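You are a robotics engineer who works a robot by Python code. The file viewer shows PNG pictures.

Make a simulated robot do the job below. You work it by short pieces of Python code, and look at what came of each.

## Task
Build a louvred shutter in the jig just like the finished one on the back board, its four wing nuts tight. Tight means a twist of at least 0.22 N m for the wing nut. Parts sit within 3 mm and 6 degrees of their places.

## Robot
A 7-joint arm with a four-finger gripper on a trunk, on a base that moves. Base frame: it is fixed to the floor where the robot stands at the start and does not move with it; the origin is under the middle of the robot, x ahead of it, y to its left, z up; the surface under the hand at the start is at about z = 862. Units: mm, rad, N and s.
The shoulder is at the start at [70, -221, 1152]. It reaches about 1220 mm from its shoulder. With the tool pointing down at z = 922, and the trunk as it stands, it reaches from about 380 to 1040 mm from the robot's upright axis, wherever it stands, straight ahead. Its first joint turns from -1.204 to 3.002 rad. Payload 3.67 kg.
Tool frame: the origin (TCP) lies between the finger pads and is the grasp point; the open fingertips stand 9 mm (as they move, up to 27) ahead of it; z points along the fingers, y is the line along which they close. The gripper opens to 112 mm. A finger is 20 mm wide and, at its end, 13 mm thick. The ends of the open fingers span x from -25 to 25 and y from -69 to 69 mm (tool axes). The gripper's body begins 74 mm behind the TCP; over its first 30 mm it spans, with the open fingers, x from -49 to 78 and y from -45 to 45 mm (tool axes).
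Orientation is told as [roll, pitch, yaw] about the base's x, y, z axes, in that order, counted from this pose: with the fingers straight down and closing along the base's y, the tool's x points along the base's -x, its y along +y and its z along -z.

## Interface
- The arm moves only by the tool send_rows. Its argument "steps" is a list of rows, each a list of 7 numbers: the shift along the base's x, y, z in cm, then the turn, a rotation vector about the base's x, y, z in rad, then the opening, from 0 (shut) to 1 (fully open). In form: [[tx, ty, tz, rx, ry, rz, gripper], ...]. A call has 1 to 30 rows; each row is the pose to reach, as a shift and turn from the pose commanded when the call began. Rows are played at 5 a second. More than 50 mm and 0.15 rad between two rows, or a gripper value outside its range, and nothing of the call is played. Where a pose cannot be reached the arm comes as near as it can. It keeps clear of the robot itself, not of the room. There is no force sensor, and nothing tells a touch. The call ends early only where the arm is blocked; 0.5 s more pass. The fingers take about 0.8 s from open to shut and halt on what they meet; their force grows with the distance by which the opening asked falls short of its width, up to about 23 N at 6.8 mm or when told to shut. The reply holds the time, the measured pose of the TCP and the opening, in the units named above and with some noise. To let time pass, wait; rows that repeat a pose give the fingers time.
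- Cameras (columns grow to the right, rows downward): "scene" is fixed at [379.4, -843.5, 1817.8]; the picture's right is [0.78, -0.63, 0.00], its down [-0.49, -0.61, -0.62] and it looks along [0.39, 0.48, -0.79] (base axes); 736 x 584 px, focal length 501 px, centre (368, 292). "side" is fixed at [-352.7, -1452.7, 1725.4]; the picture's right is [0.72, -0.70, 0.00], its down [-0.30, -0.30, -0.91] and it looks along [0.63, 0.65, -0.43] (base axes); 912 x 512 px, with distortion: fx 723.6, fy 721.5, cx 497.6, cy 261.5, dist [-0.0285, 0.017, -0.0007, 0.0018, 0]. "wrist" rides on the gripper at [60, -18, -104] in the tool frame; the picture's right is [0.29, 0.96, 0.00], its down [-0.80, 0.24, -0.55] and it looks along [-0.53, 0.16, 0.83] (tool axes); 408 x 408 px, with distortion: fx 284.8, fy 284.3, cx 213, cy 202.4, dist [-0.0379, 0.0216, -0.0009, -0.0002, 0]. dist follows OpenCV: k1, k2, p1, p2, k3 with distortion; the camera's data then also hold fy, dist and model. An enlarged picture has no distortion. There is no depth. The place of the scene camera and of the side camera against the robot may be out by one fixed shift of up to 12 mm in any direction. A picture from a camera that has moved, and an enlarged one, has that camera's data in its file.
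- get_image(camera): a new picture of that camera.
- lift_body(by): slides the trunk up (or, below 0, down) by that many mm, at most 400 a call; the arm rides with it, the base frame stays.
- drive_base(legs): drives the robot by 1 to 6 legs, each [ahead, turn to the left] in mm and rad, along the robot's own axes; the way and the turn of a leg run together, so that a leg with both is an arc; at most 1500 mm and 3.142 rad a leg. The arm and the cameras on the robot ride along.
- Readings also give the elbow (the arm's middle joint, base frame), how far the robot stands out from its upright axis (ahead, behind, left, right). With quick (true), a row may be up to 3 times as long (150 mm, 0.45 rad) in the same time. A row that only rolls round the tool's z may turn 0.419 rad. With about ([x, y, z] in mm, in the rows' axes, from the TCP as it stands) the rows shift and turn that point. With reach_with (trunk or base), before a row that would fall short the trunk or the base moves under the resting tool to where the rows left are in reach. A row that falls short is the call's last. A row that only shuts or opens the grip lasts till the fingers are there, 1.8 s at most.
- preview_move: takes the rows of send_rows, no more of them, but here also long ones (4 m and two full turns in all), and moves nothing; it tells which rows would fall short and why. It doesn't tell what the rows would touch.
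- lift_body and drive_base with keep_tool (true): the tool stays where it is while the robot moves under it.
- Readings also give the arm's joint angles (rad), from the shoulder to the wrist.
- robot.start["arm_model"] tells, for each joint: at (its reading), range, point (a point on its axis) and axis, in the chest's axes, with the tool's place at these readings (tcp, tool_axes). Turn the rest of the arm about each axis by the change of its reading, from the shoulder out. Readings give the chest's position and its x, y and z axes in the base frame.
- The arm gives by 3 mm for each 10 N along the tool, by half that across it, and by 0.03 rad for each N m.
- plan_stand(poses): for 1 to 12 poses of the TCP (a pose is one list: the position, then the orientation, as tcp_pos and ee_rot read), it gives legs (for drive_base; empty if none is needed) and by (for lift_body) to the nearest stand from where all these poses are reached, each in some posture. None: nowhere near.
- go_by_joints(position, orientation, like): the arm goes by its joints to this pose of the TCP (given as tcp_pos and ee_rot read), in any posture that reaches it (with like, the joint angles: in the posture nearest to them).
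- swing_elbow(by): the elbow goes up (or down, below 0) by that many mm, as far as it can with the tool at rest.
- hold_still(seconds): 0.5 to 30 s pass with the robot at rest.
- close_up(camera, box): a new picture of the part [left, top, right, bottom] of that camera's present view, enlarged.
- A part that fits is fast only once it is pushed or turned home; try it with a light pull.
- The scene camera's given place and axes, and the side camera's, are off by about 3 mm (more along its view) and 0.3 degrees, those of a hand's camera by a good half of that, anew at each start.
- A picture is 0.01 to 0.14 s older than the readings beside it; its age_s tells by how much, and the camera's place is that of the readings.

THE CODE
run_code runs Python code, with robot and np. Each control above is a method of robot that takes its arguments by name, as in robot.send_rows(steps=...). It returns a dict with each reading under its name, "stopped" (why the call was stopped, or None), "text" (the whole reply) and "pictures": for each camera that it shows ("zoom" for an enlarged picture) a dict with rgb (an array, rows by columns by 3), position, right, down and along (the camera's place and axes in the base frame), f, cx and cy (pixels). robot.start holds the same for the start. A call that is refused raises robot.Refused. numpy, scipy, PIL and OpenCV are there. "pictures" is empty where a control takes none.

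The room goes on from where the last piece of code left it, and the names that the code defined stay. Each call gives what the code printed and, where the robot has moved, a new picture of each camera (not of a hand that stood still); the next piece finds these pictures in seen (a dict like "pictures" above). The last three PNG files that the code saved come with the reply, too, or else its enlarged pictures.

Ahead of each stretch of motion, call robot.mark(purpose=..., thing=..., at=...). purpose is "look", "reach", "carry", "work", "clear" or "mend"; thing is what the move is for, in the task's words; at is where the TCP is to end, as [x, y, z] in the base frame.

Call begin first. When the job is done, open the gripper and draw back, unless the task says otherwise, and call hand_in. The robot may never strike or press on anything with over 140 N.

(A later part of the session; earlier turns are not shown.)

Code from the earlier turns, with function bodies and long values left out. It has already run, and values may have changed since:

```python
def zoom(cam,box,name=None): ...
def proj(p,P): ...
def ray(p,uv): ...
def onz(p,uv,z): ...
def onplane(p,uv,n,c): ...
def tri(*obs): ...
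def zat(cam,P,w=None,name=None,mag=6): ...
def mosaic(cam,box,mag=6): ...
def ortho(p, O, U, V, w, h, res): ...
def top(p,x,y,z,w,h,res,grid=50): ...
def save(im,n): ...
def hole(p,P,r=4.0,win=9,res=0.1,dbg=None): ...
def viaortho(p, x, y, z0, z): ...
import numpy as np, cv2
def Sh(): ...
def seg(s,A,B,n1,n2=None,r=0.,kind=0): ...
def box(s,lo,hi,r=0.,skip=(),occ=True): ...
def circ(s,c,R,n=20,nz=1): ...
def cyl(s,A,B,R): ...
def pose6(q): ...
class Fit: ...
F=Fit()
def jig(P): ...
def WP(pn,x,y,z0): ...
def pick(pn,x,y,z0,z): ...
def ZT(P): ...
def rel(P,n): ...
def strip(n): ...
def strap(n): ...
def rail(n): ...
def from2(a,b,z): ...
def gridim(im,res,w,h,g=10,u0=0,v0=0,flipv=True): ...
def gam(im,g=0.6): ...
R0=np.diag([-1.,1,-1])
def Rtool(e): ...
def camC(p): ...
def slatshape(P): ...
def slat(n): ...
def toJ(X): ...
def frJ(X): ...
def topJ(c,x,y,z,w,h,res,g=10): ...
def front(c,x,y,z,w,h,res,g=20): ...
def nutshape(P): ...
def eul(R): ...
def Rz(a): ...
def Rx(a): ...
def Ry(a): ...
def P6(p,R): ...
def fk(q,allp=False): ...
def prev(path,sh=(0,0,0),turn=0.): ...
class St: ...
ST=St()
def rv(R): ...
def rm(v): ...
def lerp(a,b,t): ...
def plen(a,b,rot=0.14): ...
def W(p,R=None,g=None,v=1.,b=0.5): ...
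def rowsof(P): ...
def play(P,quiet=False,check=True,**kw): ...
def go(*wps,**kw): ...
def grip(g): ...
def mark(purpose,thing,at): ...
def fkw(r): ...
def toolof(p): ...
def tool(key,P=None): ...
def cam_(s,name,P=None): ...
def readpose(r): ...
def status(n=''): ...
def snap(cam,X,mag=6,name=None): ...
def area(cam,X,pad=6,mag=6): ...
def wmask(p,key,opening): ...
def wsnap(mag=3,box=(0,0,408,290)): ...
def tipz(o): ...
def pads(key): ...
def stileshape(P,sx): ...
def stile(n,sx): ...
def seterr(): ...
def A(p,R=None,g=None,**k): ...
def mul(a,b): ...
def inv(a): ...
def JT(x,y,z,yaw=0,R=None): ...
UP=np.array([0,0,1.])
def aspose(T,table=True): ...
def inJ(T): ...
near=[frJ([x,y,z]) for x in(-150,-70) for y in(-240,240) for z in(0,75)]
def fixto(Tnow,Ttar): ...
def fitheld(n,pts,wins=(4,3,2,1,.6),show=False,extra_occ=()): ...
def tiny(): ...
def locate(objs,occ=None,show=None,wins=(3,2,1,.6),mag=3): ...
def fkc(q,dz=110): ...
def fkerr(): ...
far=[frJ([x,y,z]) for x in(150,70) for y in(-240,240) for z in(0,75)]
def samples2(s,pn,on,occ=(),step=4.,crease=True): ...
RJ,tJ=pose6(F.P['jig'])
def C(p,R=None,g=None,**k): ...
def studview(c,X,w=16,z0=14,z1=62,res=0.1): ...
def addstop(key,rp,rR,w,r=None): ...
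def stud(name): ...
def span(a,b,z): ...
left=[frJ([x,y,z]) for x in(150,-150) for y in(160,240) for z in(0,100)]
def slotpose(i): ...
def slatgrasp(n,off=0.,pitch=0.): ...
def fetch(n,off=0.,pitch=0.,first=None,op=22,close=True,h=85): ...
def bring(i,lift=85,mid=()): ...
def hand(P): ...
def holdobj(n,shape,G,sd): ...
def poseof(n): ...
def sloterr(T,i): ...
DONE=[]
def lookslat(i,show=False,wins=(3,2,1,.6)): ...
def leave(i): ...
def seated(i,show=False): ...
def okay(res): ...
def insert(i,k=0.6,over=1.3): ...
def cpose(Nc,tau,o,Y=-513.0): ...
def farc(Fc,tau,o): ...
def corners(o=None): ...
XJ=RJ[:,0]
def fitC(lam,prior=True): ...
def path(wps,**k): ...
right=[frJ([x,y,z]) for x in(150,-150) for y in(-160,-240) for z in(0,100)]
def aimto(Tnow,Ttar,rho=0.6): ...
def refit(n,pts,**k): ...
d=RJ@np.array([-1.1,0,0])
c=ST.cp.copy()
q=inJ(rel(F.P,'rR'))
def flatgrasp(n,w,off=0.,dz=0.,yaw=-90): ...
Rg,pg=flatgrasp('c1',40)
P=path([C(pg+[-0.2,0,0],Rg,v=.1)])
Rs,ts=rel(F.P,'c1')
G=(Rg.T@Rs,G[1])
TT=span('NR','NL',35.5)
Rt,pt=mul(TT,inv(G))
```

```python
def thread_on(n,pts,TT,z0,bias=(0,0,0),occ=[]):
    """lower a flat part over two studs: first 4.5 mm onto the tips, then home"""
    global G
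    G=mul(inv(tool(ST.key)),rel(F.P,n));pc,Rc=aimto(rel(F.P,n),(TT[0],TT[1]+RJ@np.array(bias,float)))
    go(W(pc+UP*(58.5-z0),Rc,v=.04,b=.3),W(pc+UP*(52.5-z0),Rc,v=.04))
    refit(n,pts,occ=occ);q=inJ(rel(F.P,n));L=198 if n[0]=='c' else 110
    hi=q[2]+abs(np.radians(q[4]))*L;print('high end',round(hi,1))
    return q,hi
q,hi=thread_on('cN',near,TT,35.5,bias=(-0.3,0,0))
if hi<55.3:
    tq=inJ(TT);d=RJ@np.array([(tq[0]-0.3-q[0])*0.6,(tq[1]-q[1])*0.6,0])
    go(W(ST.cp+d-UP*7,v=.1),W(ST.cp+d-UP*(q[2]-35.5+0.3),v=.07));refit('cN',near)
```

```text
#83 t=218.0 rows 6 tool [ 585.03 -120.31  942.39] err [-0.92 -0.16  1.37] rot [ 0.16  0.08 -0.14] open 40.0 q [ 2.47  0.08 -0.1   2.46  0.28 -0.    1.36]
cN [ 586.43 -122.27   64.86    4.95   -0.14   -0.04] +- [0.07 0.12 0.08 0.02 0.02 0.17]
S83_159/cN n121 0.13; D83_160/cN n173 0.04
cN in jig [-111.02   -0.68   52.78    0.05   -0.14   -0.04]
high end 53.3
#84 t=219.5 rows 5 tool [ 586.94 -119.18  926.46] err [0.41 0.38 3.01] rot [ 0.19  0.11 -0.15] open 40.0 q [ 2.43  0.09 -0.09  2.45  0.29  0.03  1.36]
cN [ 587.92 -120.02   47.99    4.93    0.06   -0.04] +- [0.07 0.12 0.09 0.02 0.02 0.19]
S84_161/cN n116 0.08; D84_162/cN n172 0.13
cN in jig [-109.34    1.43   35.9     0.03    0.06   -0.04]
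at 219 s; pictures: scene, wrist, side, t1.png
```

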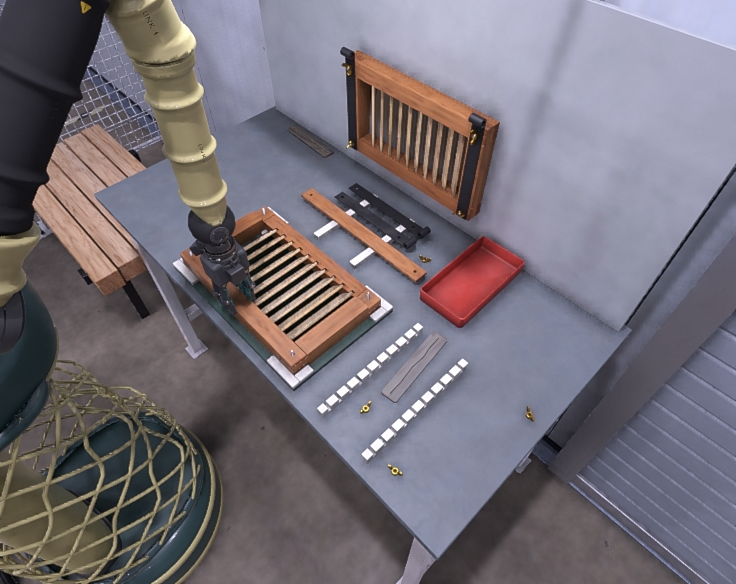

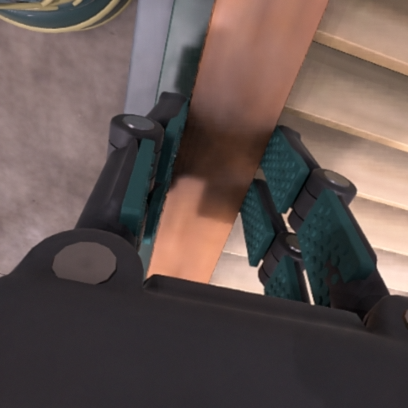

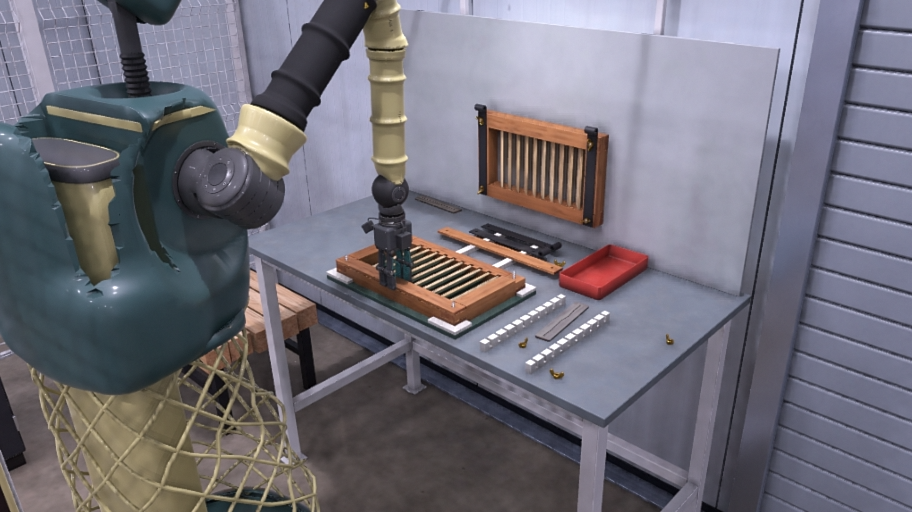

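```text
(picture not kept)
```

```python
E0=np.array([-0.1,0.1,1.7])
mark('clear','cover strip',ST.cp+UP*45)
play(grip(50.5),quiet=True)
Rg,pg=flatgrasp('c2',40,dz=-0.5);mark('reach','cover strip',pg)
P=path([W(ST.cp+UP*48,b=.45),C(pg+UP*82,Rg,b=.5),C(pg+UP*24,Rg,v=.45),C(pg+UP*10,Rg,v=.12),C(pg,Rg,v=.08)]);P.append((P[-1][0],P[-1][1],0));play(P)
assert 38<ST.open<42
Rs,ts=rel(F.P,'c2');G=mul(inv(tool(ST.key)),(Rs,ts));G[1][1]=0;G=(Rg.T@Rs,G[1]);print(G[1])
refit.__globals__['G']=G
sn,dn=fitheld('cN',near,wins=(1.5,1,.6))
fitheld('stF',far,wins=(1.5,1,.6),extra_occ=['rL','rR','hand']+DONE)
TT=span('FR','FL',35.5);Rt,pt=mul(TT,inv(G))
mark('carry','cover strip',pt)
go(W(ST.cp+UP*78,v=.6,b=.4),C(pt+UP*48,Rt,v=.6,b=.6),C(pt+UP*32,Rt,v=.25),C(pt+UP*25,Rt,v=.06));fkerr()
F.objs['cF']=strip('cF')
refit('cF',far);print('target',inJ(TT))
```

```text
#86 t=224.8 rows 19 tool [961.44 -95.07 891.13] err [ 0.92 -0.4   0.11] rot [-0.01 -0.05 -0.1 ] open 40.0 q [ 2.09  0.06 -0.19  1.5   0.23 -0.6   1.44]
[ 0.59  0.   24.69]
cN [ 587.57 -119.92   47.88    4.93    0.05   -0.16] +- [0.06 0.11 0.08 0.02 0.02 0.17]
S86_163/cN n188 0.12; D86_164/cN n190 0.14
cN in jig [-109.68    1.56   35.8     0.03    0.05   -0.16]
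stF [ 807.24 -101.98   11.9  -175.09    0.      0.19] +- [0.1  0.12 0.09 0.03 0.03 0.13]
S86_165/stF n183 0.04; D86_166/stF n163 0.05
stF in jig [ 110.72    0.69   -0.19 -179.99    0.      0.19]
#87 t=227.6 rows 12 tool [ 809.13 -102.39  946.84] err [1.74 0.28 0.9 ] rot [-0.09  0.04 -0.02] open 40.0 q [ 2.34  0.04 -0.17  1.95  0.24 -0.4   1.41]
   fk err [ 1.8  -0.42  2.96] [-0.   -0.01 -0.11] elbow [590.1, -94.4, 1596.7] chest [70.4, 9.2, 1261.9]
cF [ 809.68 -102.88   73.26    4.9     0.03   -0.18] +- [0.08 0.11 0.08 0.02 0.02 0.15]
S87_167/cF n166 0.07; D87_168/cF n175 0.04
cF in jig [113.07  -0.42  61.18   0.01   0.03  -0.18]
target [110.72   0.69  35.5    0.01   0.     0.  ]
at 228 s; pictures: scene, wrist, side, t1.png
```

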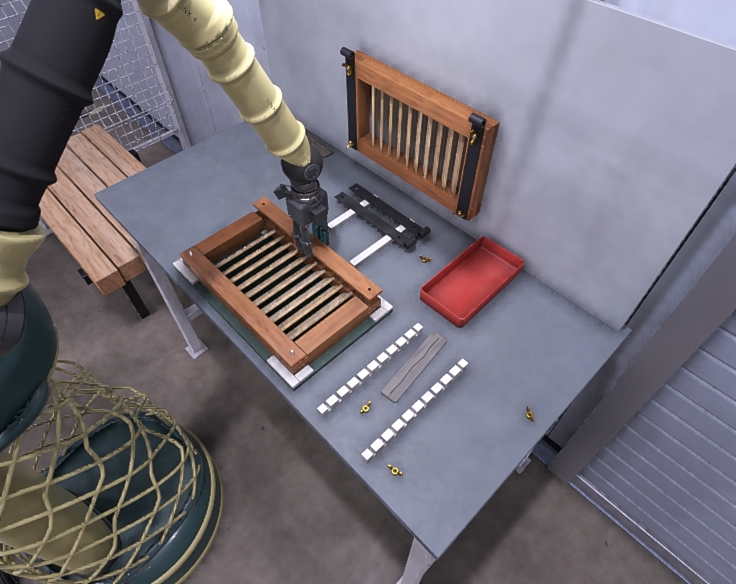

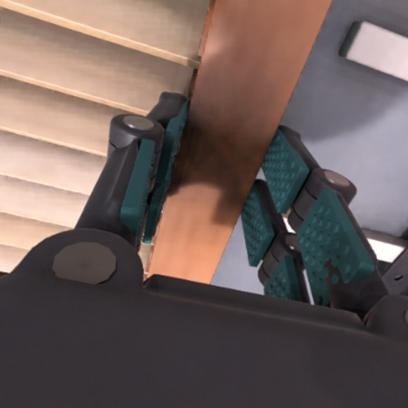

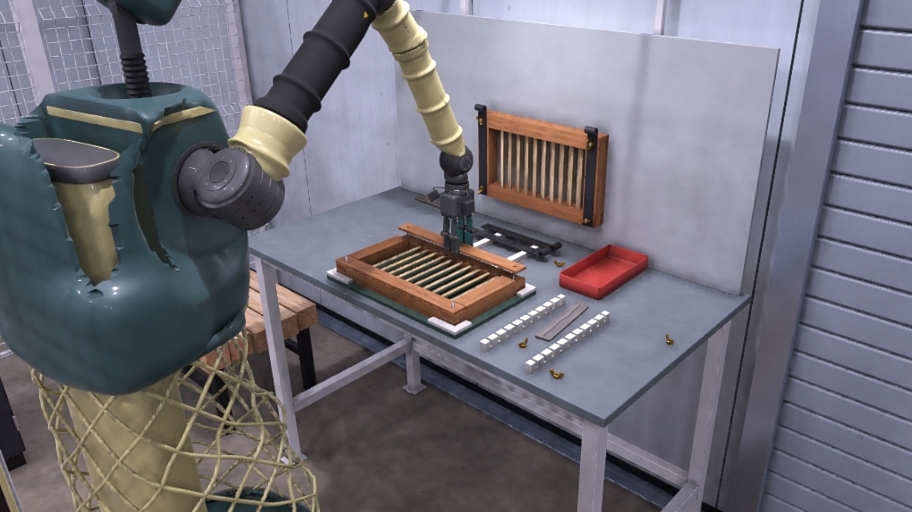

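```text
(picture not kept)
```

```python
q,hi=thread_on('cF',far,TT,35.5,bias=(0.4,0,0))
if hi<55.3:
    tq=inJ(TT);d=RJ@np.array([(tq[0]+0.4-q[0])*0.5,(tq[1]-q[1])*0.5,0])
    go(W(ST.cp+d-UP*7,v=.1),W(ST.cp+d-UP*(q[2]-37.5),v=.07));refit('cF',far)
```

```text
#88 t=228.9 rows 6 tool [ 804.8  -101.28  940.56] err [-1.35  0.37  3.46] rot [ 0.02 -0.23 -0.14] open 40.0 q [ 2.33  0.03 -0.16  1.96  0.25 -0.39  1.41]
cF [ 806.19 -101.2    65.43    4.89    0.     -0.19] +- [0.08 0.11 0.08 0.02 0.02 0.15]
S88_169/cF n161 0.06; D88_170/cF n173 0.05
cF in jig [109.74   1.55  53.34  -0.01   0.    -0.19]
high end 53.4
#89 t=230.2 rows 5 tool [ 805.51 -101.59  928.92] err [-1.36  0.42  7.67] rot [ 0.01  0.29 -0.02] open 40.0 q [ 2.31  0.04 -0.16  1.94  0.25 -0.38  1.41]
cF [ 806.55 -101.61   54.85    4.92    0.01    3.3 ] +- [0.08 0.12 0.09 0.02 0.02 0.15]
S89_171/cF n161 0.09; D89_172/cF n170 0.06
cF in jig [110.06   1.11  42.77   0.02   0.01   3.3 ]
at 230 s; pictures: scene, wrist, side, t1.png
```

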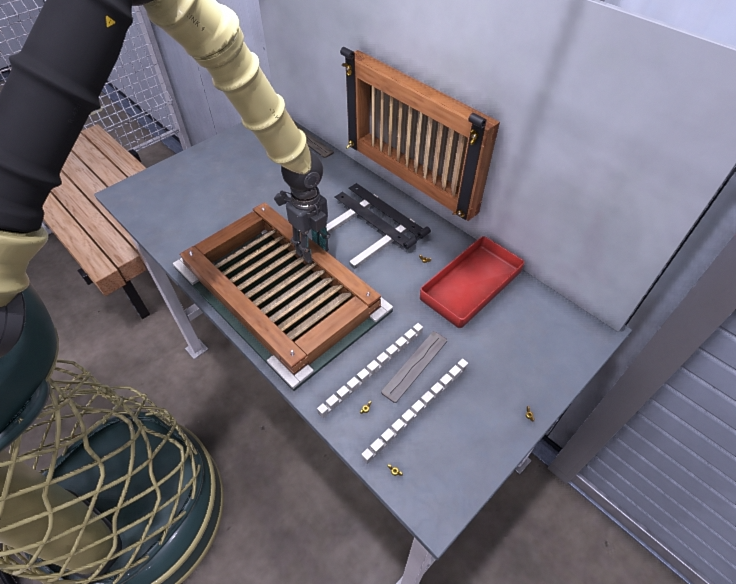

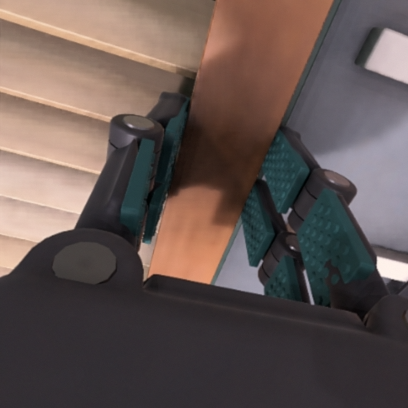

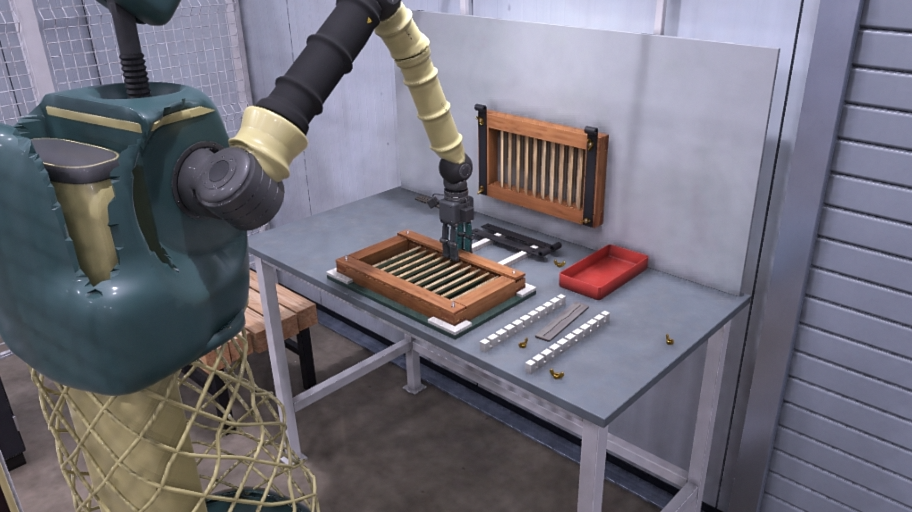

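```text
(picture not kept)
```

```python
mark('mend','cover strip',ST.p+XJ*1.5-UP*3.5)
G=mul(inv(tool(ST.key)),rel(F.P,'cF'));print(G[1])
c=ST.cp.copy()
go(W(c+UP*5.2+XJ*0.4,v=.06,b=.2),W(c+UP*5+XJ*1.9,v=.025,b=.2),W(c+UP*1.2+XJ*1.9,v=.03));refit('cF',far);
```

```text
[-0.1   1.23 23.7 ]
#90 t=231.7 rows 7 tool [ 806.69 -101.68  924.56] err [-2.08  0.18  2.1 ] rot [-0.    0.18  0.  ] open 40.0 q [ 2.3   0.04 -0.16  1.94  0.25 -0.38  1.4 ]
cF [ 807.66 -101.77   52.02    4.91    0.03    3.35] +- [0.08 0.11 0.09 0.02 0.02 0.15]
S90_173/cF n160 0.09; D90_174/cF n166 0.07
cF in jig [111.15   0.86  39.94   0.01   0.03   3.35]
at 232 s; pictures: scene, wrist, side, t1.png
```

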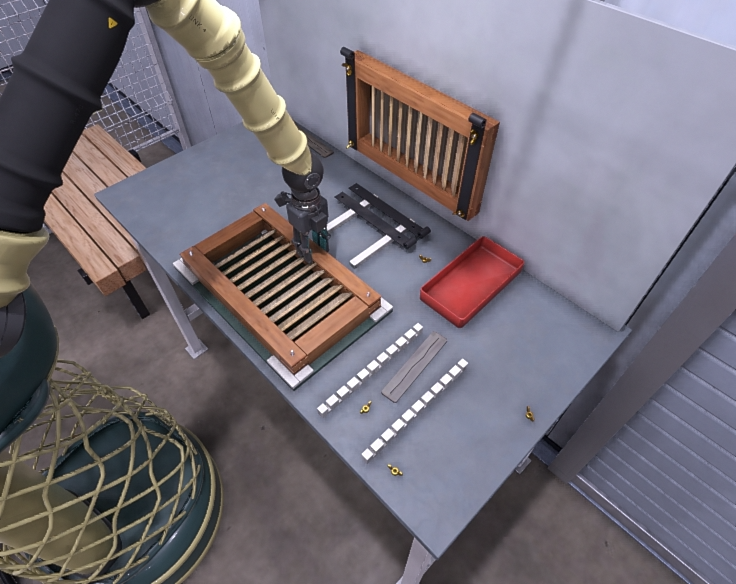

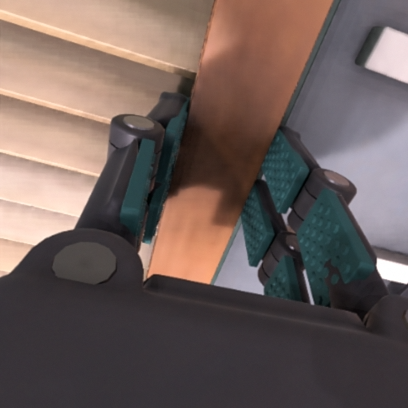

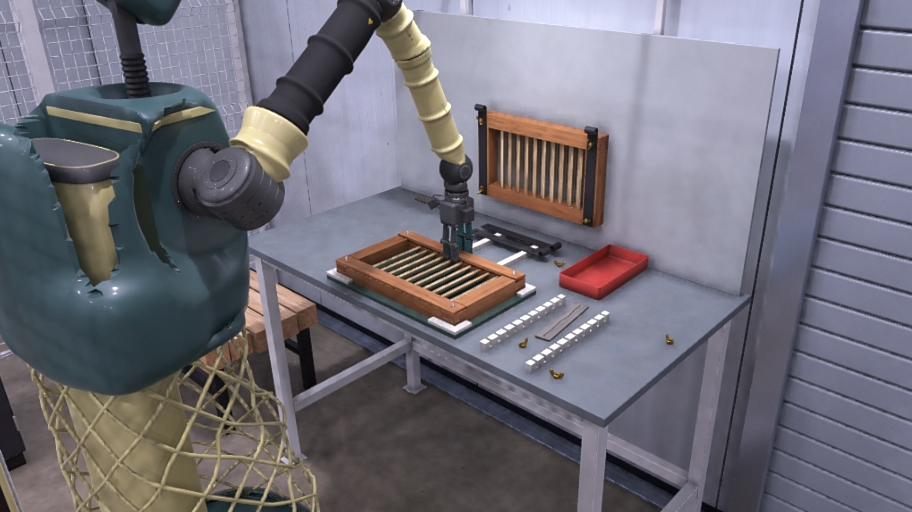

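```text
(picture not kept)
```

```python
mark('clear','cover strip',ST.cp+UP*45)
play([(ST.cp-UP*0.6-XJ*0.6,ST.cR,0),(ST.cp-UP*0.6-XJ*0.6,ST.cR,47)],quiet=True)
Rg,pg=flatgrasp('s1',32,off=-30,dz=-1.5);mark('reach','hinge strap',pg)
go(W(ST.cp+UP*42,None,47,b=.45),C(pg+UP*70,Rg,41,b=.5),C(pg+UP*22,Rg,v=.45),C(pg+UP*11,Rg,v=.07));fkerr()
F.P['cF'][2]-=4.2;F.P['cF'][5]=0;F.prior['cF']=(F.P['cF'].copy(),[2,2,3,.5,1.5,3])
fitheld('cF',far,wins=(3,2,1,.6),extra_occ=['hand'])
wn=locate(['s1','s2','cF'],show=600)
dc=snap('side',ST.p+UP*130,mag=3);save(F.pics[dc]['rgb'],'t2.png')
```

```text
#92 t=235.3 rows 12 tool [1021.98  -98.08  900.96] err [ 1.14 -1.55 -0.22] rot [ 0.05  0.12 -0.04] open 41.2 q [ 2.02  0.08 -0.2   1.31  0.21 -0.73  1.46]
   fk err [-0.13  1.32  0.61] [ 0.03  0.16 -0.03] elbow [677.1, -95.6, 1456.2] chest [69.2, 10.6, 1261.6]
cF [ 807.67 -101.98   48.12    4.92    0.01    0.02] +- [0.08 0.12 0.09 0.02 0.02 0.15]
S92_175/cF n177 0.09; D92_176/cF n182 0.13
cF in jig [111.14   0.65  36.03   0.02   0.01   0.02]
T92 [ 0.78  0.76  0.25  0.01 -0.01  0.01] +- [0.11 0.33 0.28 0.06 0.06 0.04]
W92/s1 n66 0.12; W92/s2 n26 0.08
err [ 1.93 -0.78  0.03] [ 0.06  0.11 -0.03]
at 235 s; pictures: scene, wrist, side, t1.png, t2.png
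```

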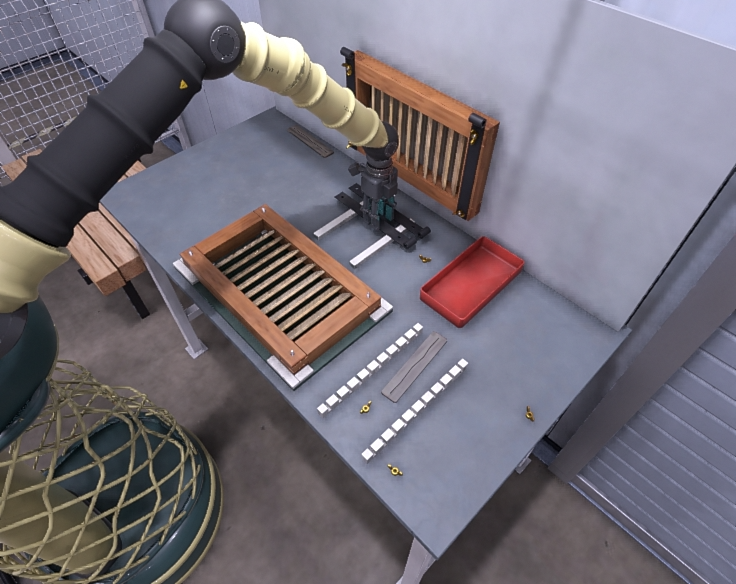

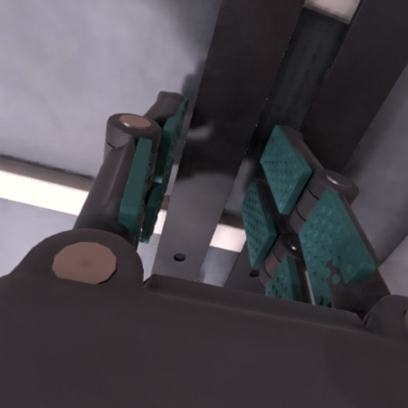

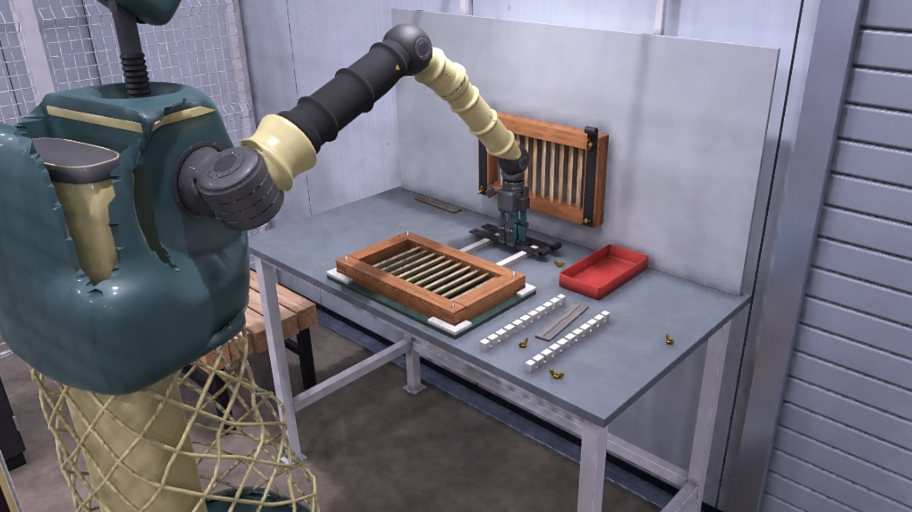

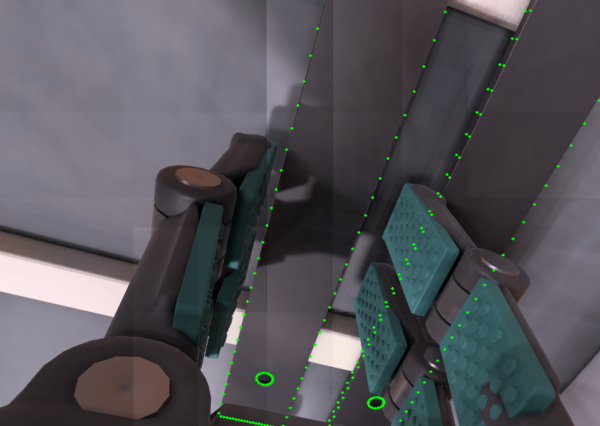

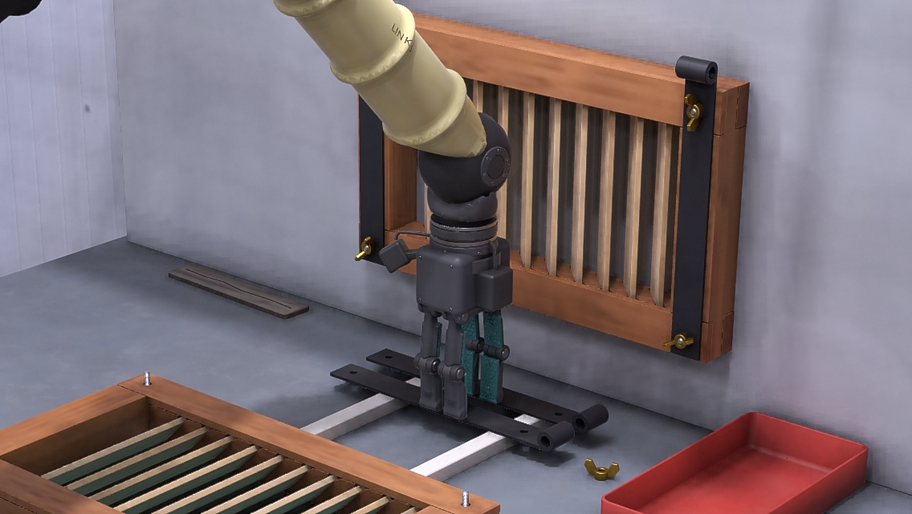

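```python
def pickstrap(n):
    global G
    e=E0+0.6*(ST.ep-E0)
    P=path([W(pg-e,Rg,v=.08)]);P.append((P[-1][0],P[-1][1],0));play(P)
    assert 30<ST.open<34
    Rs,ts=rel(F.P,n);G=mul(inv(tool(ST.key)),(Rs,ts));G[1][1]=0;G=(Rg.T@Rs,G[1]);print(G[1])
def bringstrap(side,n):
    global TT
    TT=span('F'+side,'N'+side,43.4);Rt,pt=mul(TT,inv(G));mark('carry','hinge strap',pt)
    p1=ST.cp+UP*88-XJ*25;mid=frJ([215,np.sign(toJ(pt)[1])*40,0]);mid[2]=p1[2]+6
    go(W(p1,v=.6,b=.4),W(mid,rm(rv(Rt@ST.cR.T)*0.2)@ST.cR,b=.5),C(pt+UP*52,Rt,b=.6),C(pt+UP*26,Rt,v=.3),C(pt+UP*17.5,Rt,v=.06));fkerr()
    F.objs[n]=strap(n)
pickstrap('s1');bringstrap('L','hL')
refit('hL',left,show=True);print('target',inJ(TT))
```

```text
#93 t=236.7 rows 5 tool [1019.19  -95.72  893.25] err [-0.42  0.28  2.07] rot [ 0.1   0.13 -0.02] open 32.1 q [ 2.02  0.08 -0.19  1.31  0.21 -0.72  1.45]
[29.11  0.   26.92]
#94 t=241.1 rows 20 tool [710.61  89.51 950.05] err [1.11 1.42 1.49] rot [-0.22  0.08  0.22] open 32.1 q [ 2.38 -0.06  0.21  2.04 -0.3  -0.35  0.67]
   fk err [-0.05  3.63  1.79] [-0.18  0.01  0.17] elbow [557.5, -33.7, 1609.7] chest [69.2, 10.9, 1261.8]
hL [680.79  85.59  74.34  95.44   0.43   0.03] +- [0.11 0.18 0.13 0.06 0.05 0.19]
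S94_180/hL n168 0.13; D94_181/hL n164 0.23
hL in jig [  0.75 198.36  62.25  90.54   0.43   0.03]
target [  0.36 198.45  43.4   90.12   0.     0.  ]
at 241 s; pictures: scene, wrist, side, t1.png, t2.png
```

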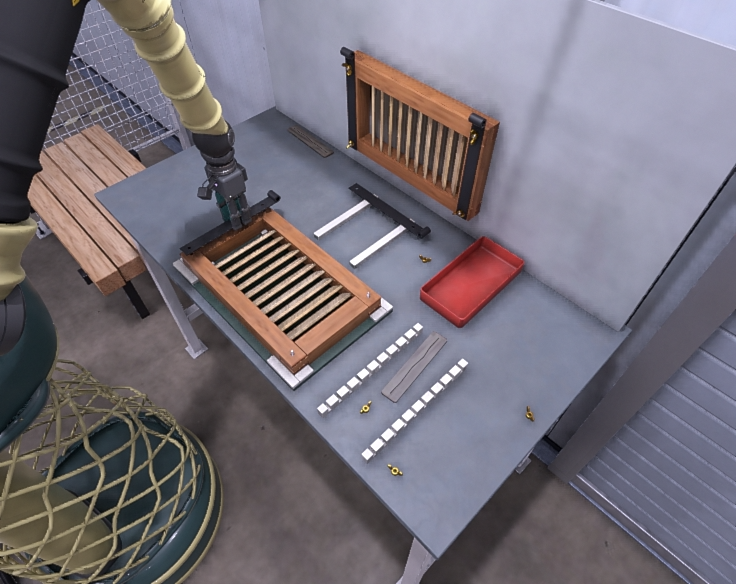

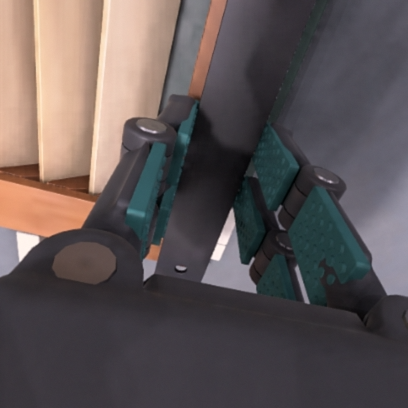

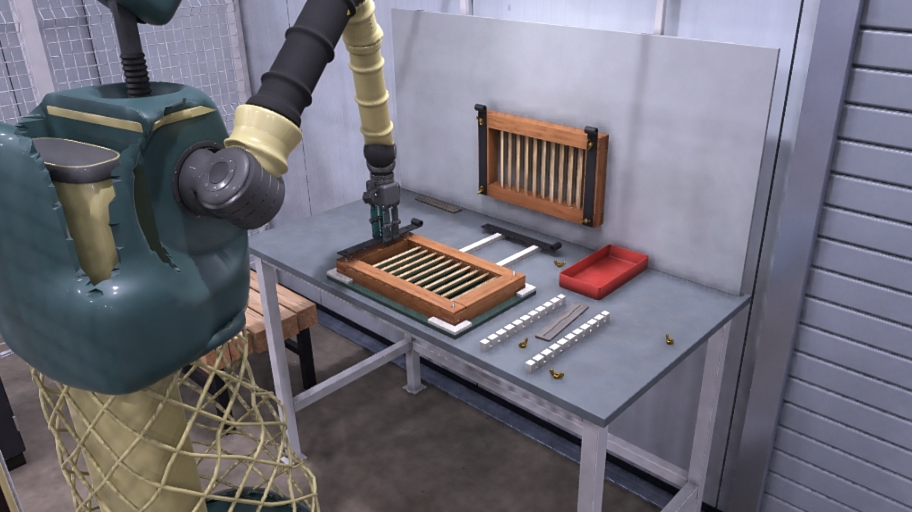

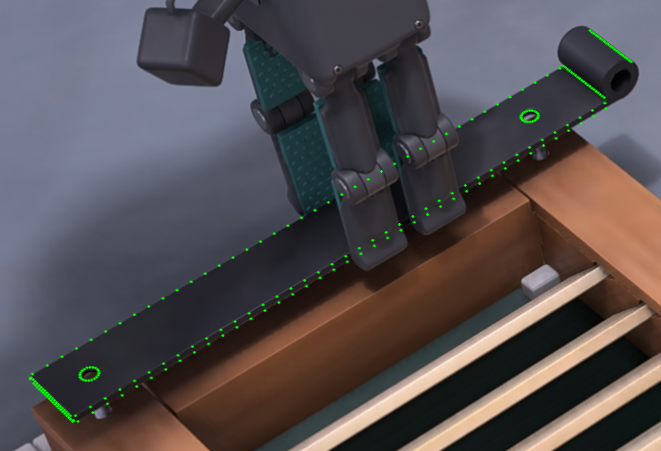

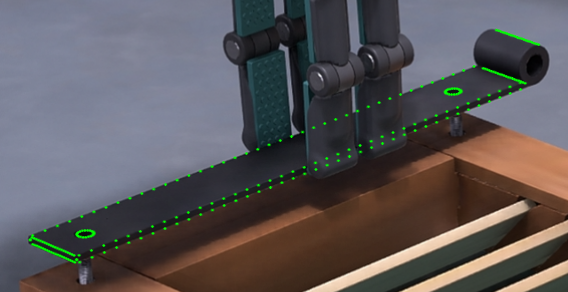

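```python
def strapshape(P):
    a,b,W_,T,hs,hr,ky,kz,kr=P['strapdim'];s=Sh();box(s,[-W_/2,-b+4,0],[W_/2,a,T],skip=['-y'])
    for k in(-1,1): circ(s,[0,k*hs/2,T],hr)
    cyl(s,np.array([-W_/2,-ky,kz]),np.array([W_/2,-ky,kz]),kr);return s
def lookstrap(n,pts,show=False):
    global G
    holdobj('H',strapshape,G,[.2,1,1,.5,1,.15])
    sn=area('scene',pts,pad=2);dn=area('side',pts,pad=2);wn=wsnap(3);env=['cF','cN','rL','rR']+DONE
    F.solve([(wn,'H')],['dH'],wins=(2,1,.6),step=2,verbose=False);Mw=list(F.Ms)
    F.solve([(sn,'H'),(dn,'H')],['T'+ST.key,'dH'],wins=(1.5,1,.7,.6),occ=['hand'],step=2.5,keep=Mw)
    F.P[n]=aspose(poseof('H'));G=mul(inv(tool(ST.key)),poseof('H'));print(n,inJ(rel(F.P,n)),'G',G[1]);seterr()
    if show:
        save(F.draw(sn,['H'],occ=['hand'],scale=1.7,maxw=1100,step=3),'t1.png');save(F.draw(dn,['H'],occ=['hand'],scale=2,maxw=1100,step=3),'t2.png');save(F.draw(wn,['H'],maxw=600,boxp=(0,0,1224,870)),'t3.png')
    else: tiny()
lookstrap('hL',left,show=True);print('target',inJ(TT))
```

```text
T94 [-0.62 -0.45  0.09 -0.    0.01  0.03] +- [0.37 0.18 0.34 0.06 0.06 0.05]
dH [-0.18 -0.11  0.95  0.14 -0.13  0.01] +- [0.11 0.38 0.35 0.07 0.2  0.06]
S94_182/H n180 0.14; D94_183/H n184 0.24
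hL [  1.07 198.87  61.78  90.37   0.26   0.07] G [29.01 -0.18 25.96]
err [0.49 0.97 1.57] [-0.22  0.1   0.25]
target [  0.36 198.45  43.4   90.12   0.     0.  ]
at 241 s; pictures: t1.png, t2.png, t3.png
```

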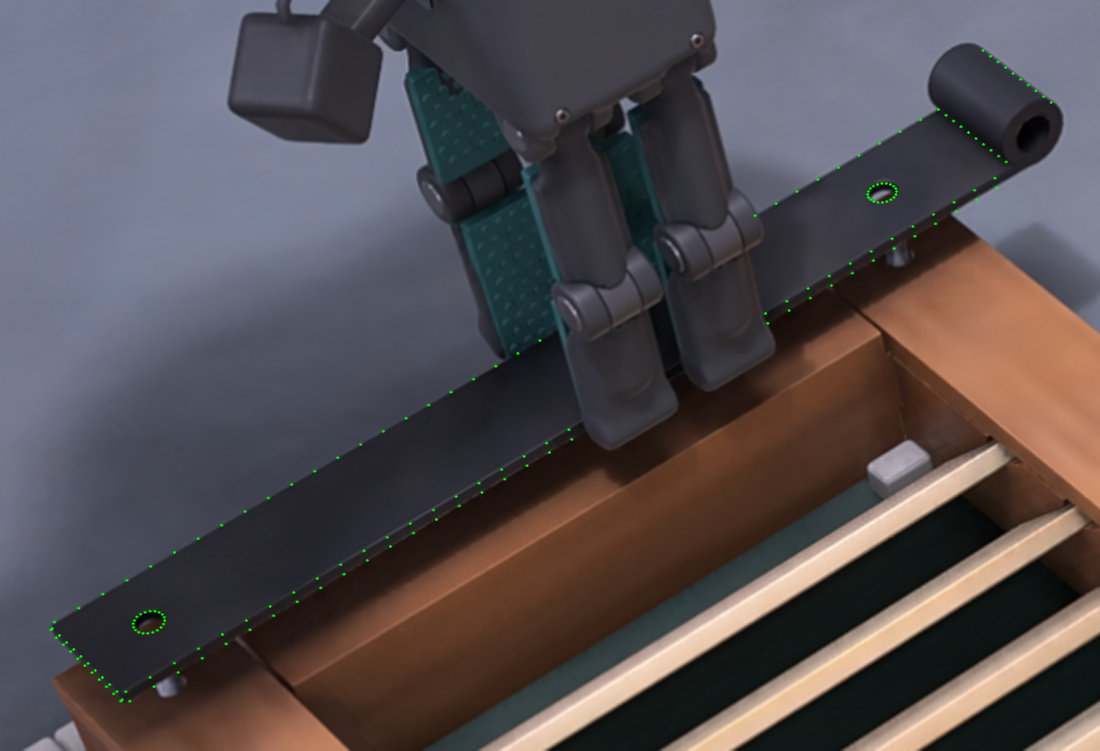

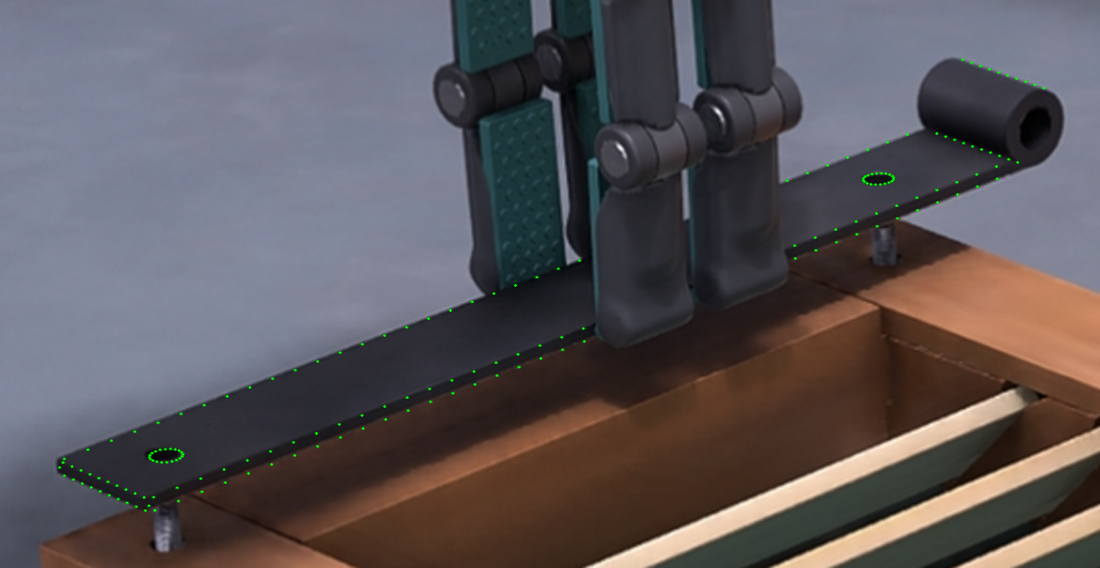

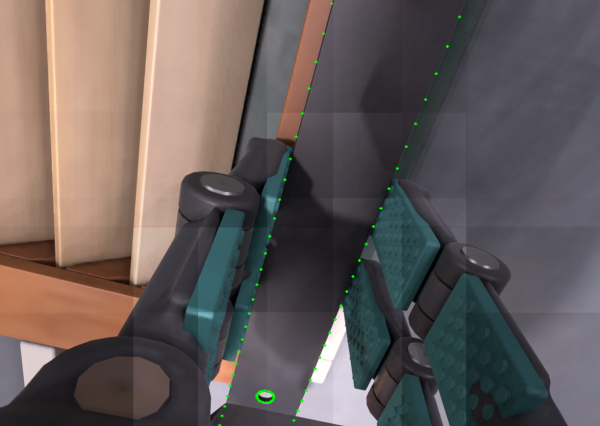

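```python
F.P['strapdim'][3]=2.9
def setstrap(n,pts):
    pc,Rc=aimto(rel(F.P,n),TT);z0=43.4
    go(W(pc+UP*(58.5-z0),Rc,v=.04,b=.3),W(pc+UP*(52-z0),Rc,v=.04))
    lookstrap(n,pts);q=inJ(rel(F.P,n));hi=q[2]+abs(np.radians(q[4]))*110;print('high end',round(hi,1))
    assert hi<55.3
    under=max(0,tipz(32)-G[1][2]);go(W(ST.cp-UP*(q[2]-43.4-under-0.2),v=.08))
setstrap('hL',left)
mark('clear','hinge strap',ST.cp+UP*45)
play(grip(46),quiet=True)
Rg,pg=flatgrasp('s2',32,off=-30,dz=-1.8);mark('reach','hinge strap',pg)
go(W(ST.cp+UP*45,b=.45),C(pg+UP*75-XJ*40,Rg,b=.5),C(pg+UP*22-XJ*1.5,Rg,v=.35),C(pg+UP*11,Rg,v=.07));fkerr()
wn=locate(['s2'])
F.P['hL']=aspose(TT);F.prior['hL']=(F.P['hL'].copy(),[2,2,3,.5,1.5,3]);fitheld('hL',left,wins=(1.5,1,.6),show=True)
```

```text
#95 t=242.6 rows 6 tool [708.89  88.22 940.43] err [-0.31  0.25  1.56] rot [0.04 0.1  0.07] open 32.1 q [ 2.36 -0.07  0.2   2.04 -0.3  -0.33  0.67]
T95 [ 0.27 -0.41 -0.11 -0.   -0.01  0.01] +- [0.37 0.18 0.34 0.06 0.06 0.05]
dH [ 0.01 -0.29 -0.33 -0.21 -0.24 -0.08] +- [0.11 0.37 0.34 0.07 0.19 0.06]
S95_186/H n175 0.13; D95_187/H n180 0.21
hL [  0.54 197.98  51.51  89.97  -0.2   -0.41] G [28.72 -0.17 26.3 ]
err [-0.04 -0.16  1.45] [0.04 0.09 0.08]
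high end 51.9
#96 t=243.4 rows 3 tool [709.    87.37 933.02] err [-0.21 -0.6   1.37] rot [0.08 0.13 0.04] open 32.1 q [ 2.35 -0.07  0.19  2.04 -0.3  -0.32  0.67]
#98 t=248.3 rows 20 tool [1074.51  -93.02  902.57] err [-0.08 -1.17  1.75] rot [ 0.26  0.17 -0.04] open 46.4 q [ 1.94  0.1  -0.2   1.1   0.2  -0.85  1.48]
   fk err [ 0.64 -1.33  3.67] [ 0.16  0.17 -0.04] elbow [691.7, -97.8, 1416.3] chest [70.7, 9.0, 1261.8]
T98 [ 0.61  0.81 -0.17  0.01 -0.    0.02] +- [0.11 0.38 0.37 0.06 0.06 0.05]
W98/s2 n64 0.07
err [ 0.53 -0.35  1.58] [ 0.27  0.16 -0.02]
hL [680.55  84.38  56.57  94.83  -0.02  -0.14] +- [0.1  0.15 0.11 0.06 0.04 0.16]
S98_192/hL n183 0.06; D98_193/hL n191 0.15
hL in jig [  0.4  197.18  44.49  89.93  -0.02  -0.14]
at 248 s; pictures: scene, wrist, side, t1.png, t2.png
```

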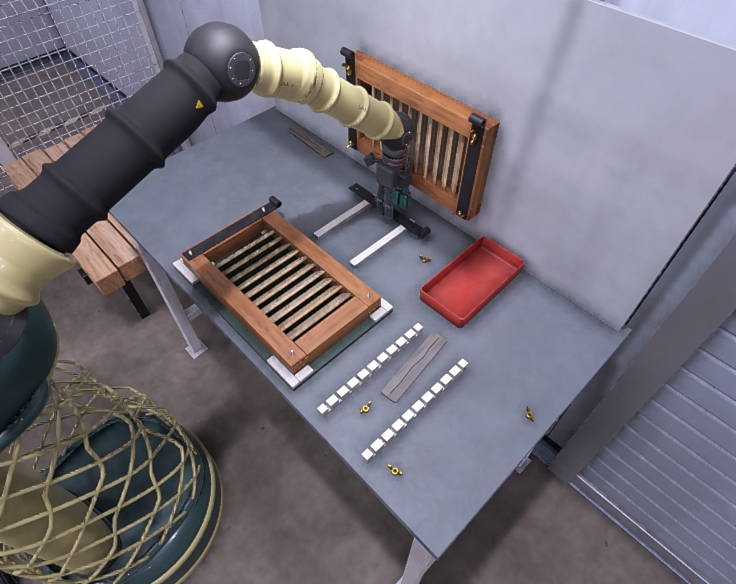

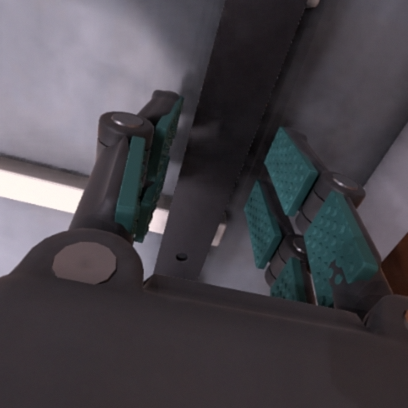

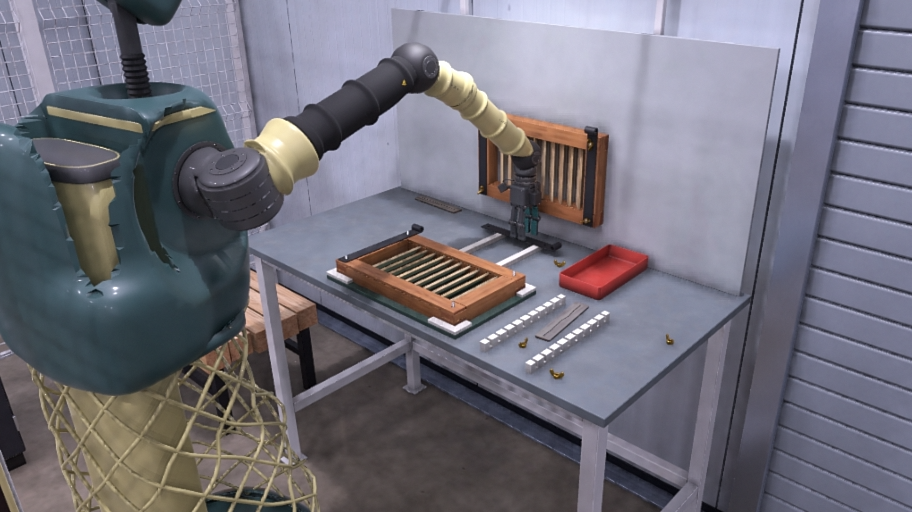

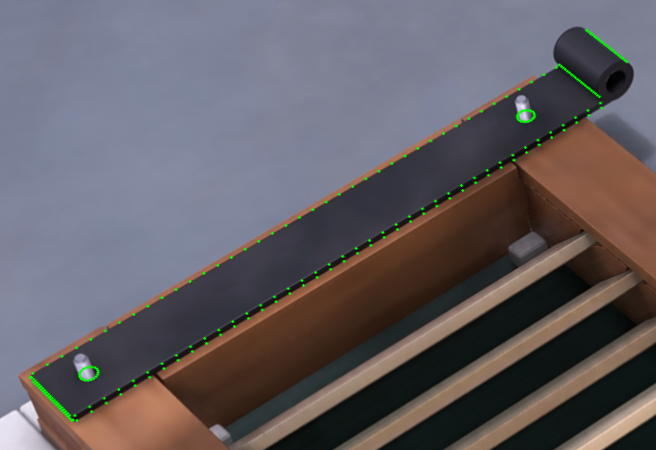

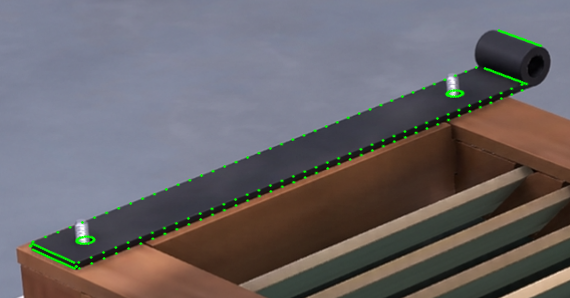

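```python
pickstrap('s2');bringstrap('R','hR')
lookstrap('hR',right,show=False);print('target',inJ(TT))
```

```text
#99 t=249.9 rows 5 tool [1073.79  -92.02  891.71] err [-0.42 -0.44  1.82] rot [ 0.22  0.07 -0.02] open 32.2 q [ 1.93  0.1  -0.19  1.1   0.2  -0.84  1.48]
[30.11  0.   25.5 ]
#100 t=254.4 rows 20 tool [ 745.25 -307.21  948.52] err [ 0.61 -0.86  1.38] rot [-0.04  0.2   0.22] open 32.2 q [ 2.52  0.5  -0.3   2.09 -0.6  -0.36  0.23]
   fk err [ 0.73 -0.29  2.92] [-0.05  0.17  0.24] elbow [552.4, -349.3, 1607.7] chest [70.0, 9.1, 1263.7]
T100 [ 0.49 -0.34  0.16 -0.   -0.   -0.05] +- [0.37 0.15 0.35 0.06 0.06 0.05]
dH [-0.02 -0.61 -0.13 -0.21 -0.02 -0.14] +- [0.11 0.38 0.35 0.07 0.23 0.06]
S100_194/H n171 0.17; D100_195/H n173 0.13
hR [   2.3  -199.07   60.71   90.16   -0.01    0.  ] G [29.5  -0.02 25.63]
err [ 1.1  -1.21  1.53] [-0.04  0.2   0.17]
target [   0.7  -197.55   43.4    90.12    0.      0.  ]
at 254 s; pictures: scene, wrist, side, t1.png
```

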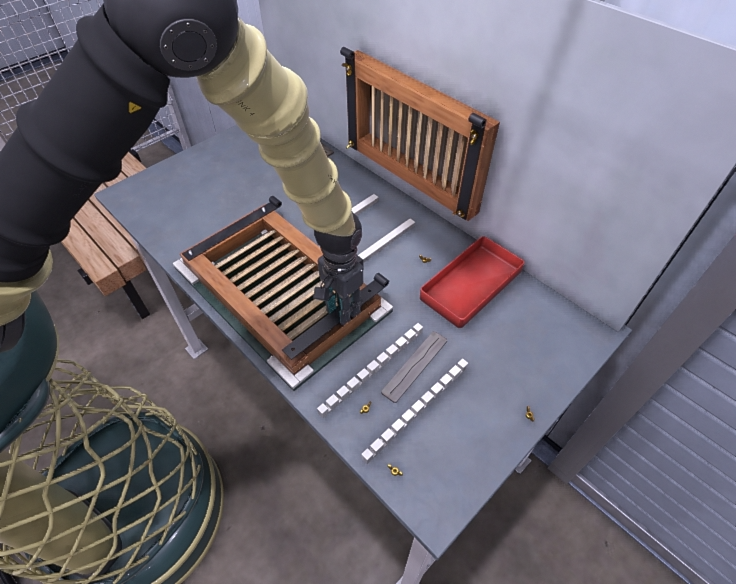

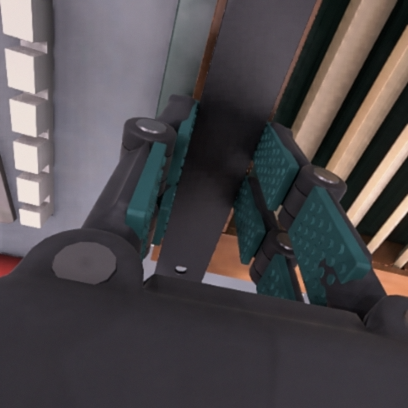

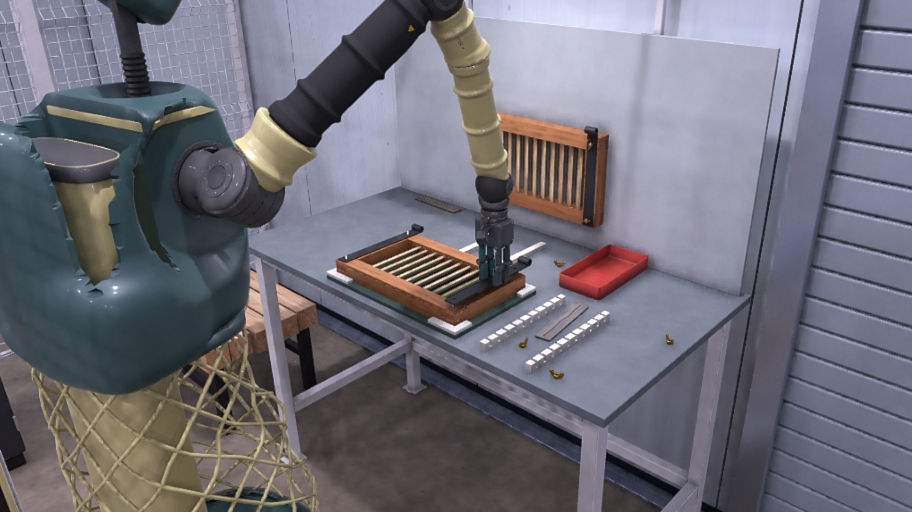

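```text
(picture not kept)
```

```python
setstrap('hR',right)
mark('clear','hinge strap',ST.cp+UP*45)
play(grip(42),quiet=True)
NTIP=10.0
def nutgrasp(n,yaw):
    """hand yaw nearest to `yaw` with the tool's x along the wings"""
    a=F.P[n][3]+90;a=a+180*np.round((yaw-a)/180);Rs,ts=rel(F.P,n);return Rz(a)@R0,ts+UP*(NTIP+tipz(3))
Rg,pg=nutgrasp('n2',10);mark('reach','wing nut',pg)
go(W(ST.cp+UP*45,b=.45),C(pg+UP*90,Rg,20,b=.5),C(pg+UP*24,Rg,v=.45),C(pg+UP*12,Rg,v=.07));fkerr()
def locnut(n,show=True):
    wn=snap('wrist',rel(F.P,n)[1]+UP*8,mag=4);F.pics[wn]['mask']=wmask(F.pics[wn],ST.key,ST.open)
    dn=snap('side',rel(F.P,n)[1]);F.P['g'+ST.key]=np.array([ST.open,tipz(ST.open)]);F.objs['pad']=pads(ST.key)
    F.solve([(wn,n)],['T'+ST.key],wins=(2.5,1.5,1,.5),step=1);seterr()
    if show: save(F.draw(wn,[n],scale=1.3,pad=400,step=1),'t1.png')
locnut('n2')
```

```text
#101 t=255.8 rows 6 tool [ 743.47 -306.47  939.64] err [ 0.27 -1.09  1.27] rot [-0.07  0.09  0.12] open 32.2 q [ 2.5   0.49 -0.3   2.09 -0.6  -0.34  0.23]
T101 [-0.35  0.48 -0.06  0.    0.    0.04] +- [0.37 0.15 0.34 0.06 0.06 0.05]
dH [-0.07 -0.02  0.03 -0.04 -0.16  0.14] +- [0.11 0.38 0.35 0.07 0.24 0.05]
S101_198/H n168 0.16; D101_199/H n169 0.20
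hR [  -0.15 -197.39   51.64   90.34   -0.05   -0.11] G [29.48 -0.09 25.6 ]
err [-0.08 -0.61  1.21] [-0.07  0.1   0.16]
high end 51.7
#102 t=256.7 rows 3 tool [ 742.96 -305.63  932.57] err [-0.24 -0.26  0.85] rot [ 0.   -0.12  0.12] open 32.2 q [ 2.48  0.49 -0.29  2.09 -0.6  -0.33  0.23]
#104 t=260.4 rows 13 tool [ 659.96 -491.14  896.66] err [-0.44  0.5   0.65] rot [-0.23  0.13 -0.01] open 20.6 q [ 2.65  0.75 -0.64  2.08 -0.79 -0.3  -0.04]
   fk err [-1.94  0.61  1.68] [-0.24  0.1   0.01] elbow [492.9, -481.4, 1569.5] chest [68.3, 9.6, 1262.8]
T104 [ 0.69 -0.63  0.1  -0.   -0.   -0.  ] +- [0.23 0.13 0.54 0.06 0.06 0.06]
W104_202/n2 n79 0.13
err [ 0.25 -0.14  0.76] [-0.24  0.13 -0.01]
at 260 s; pictures: scene, wrist, side, t1.png
```

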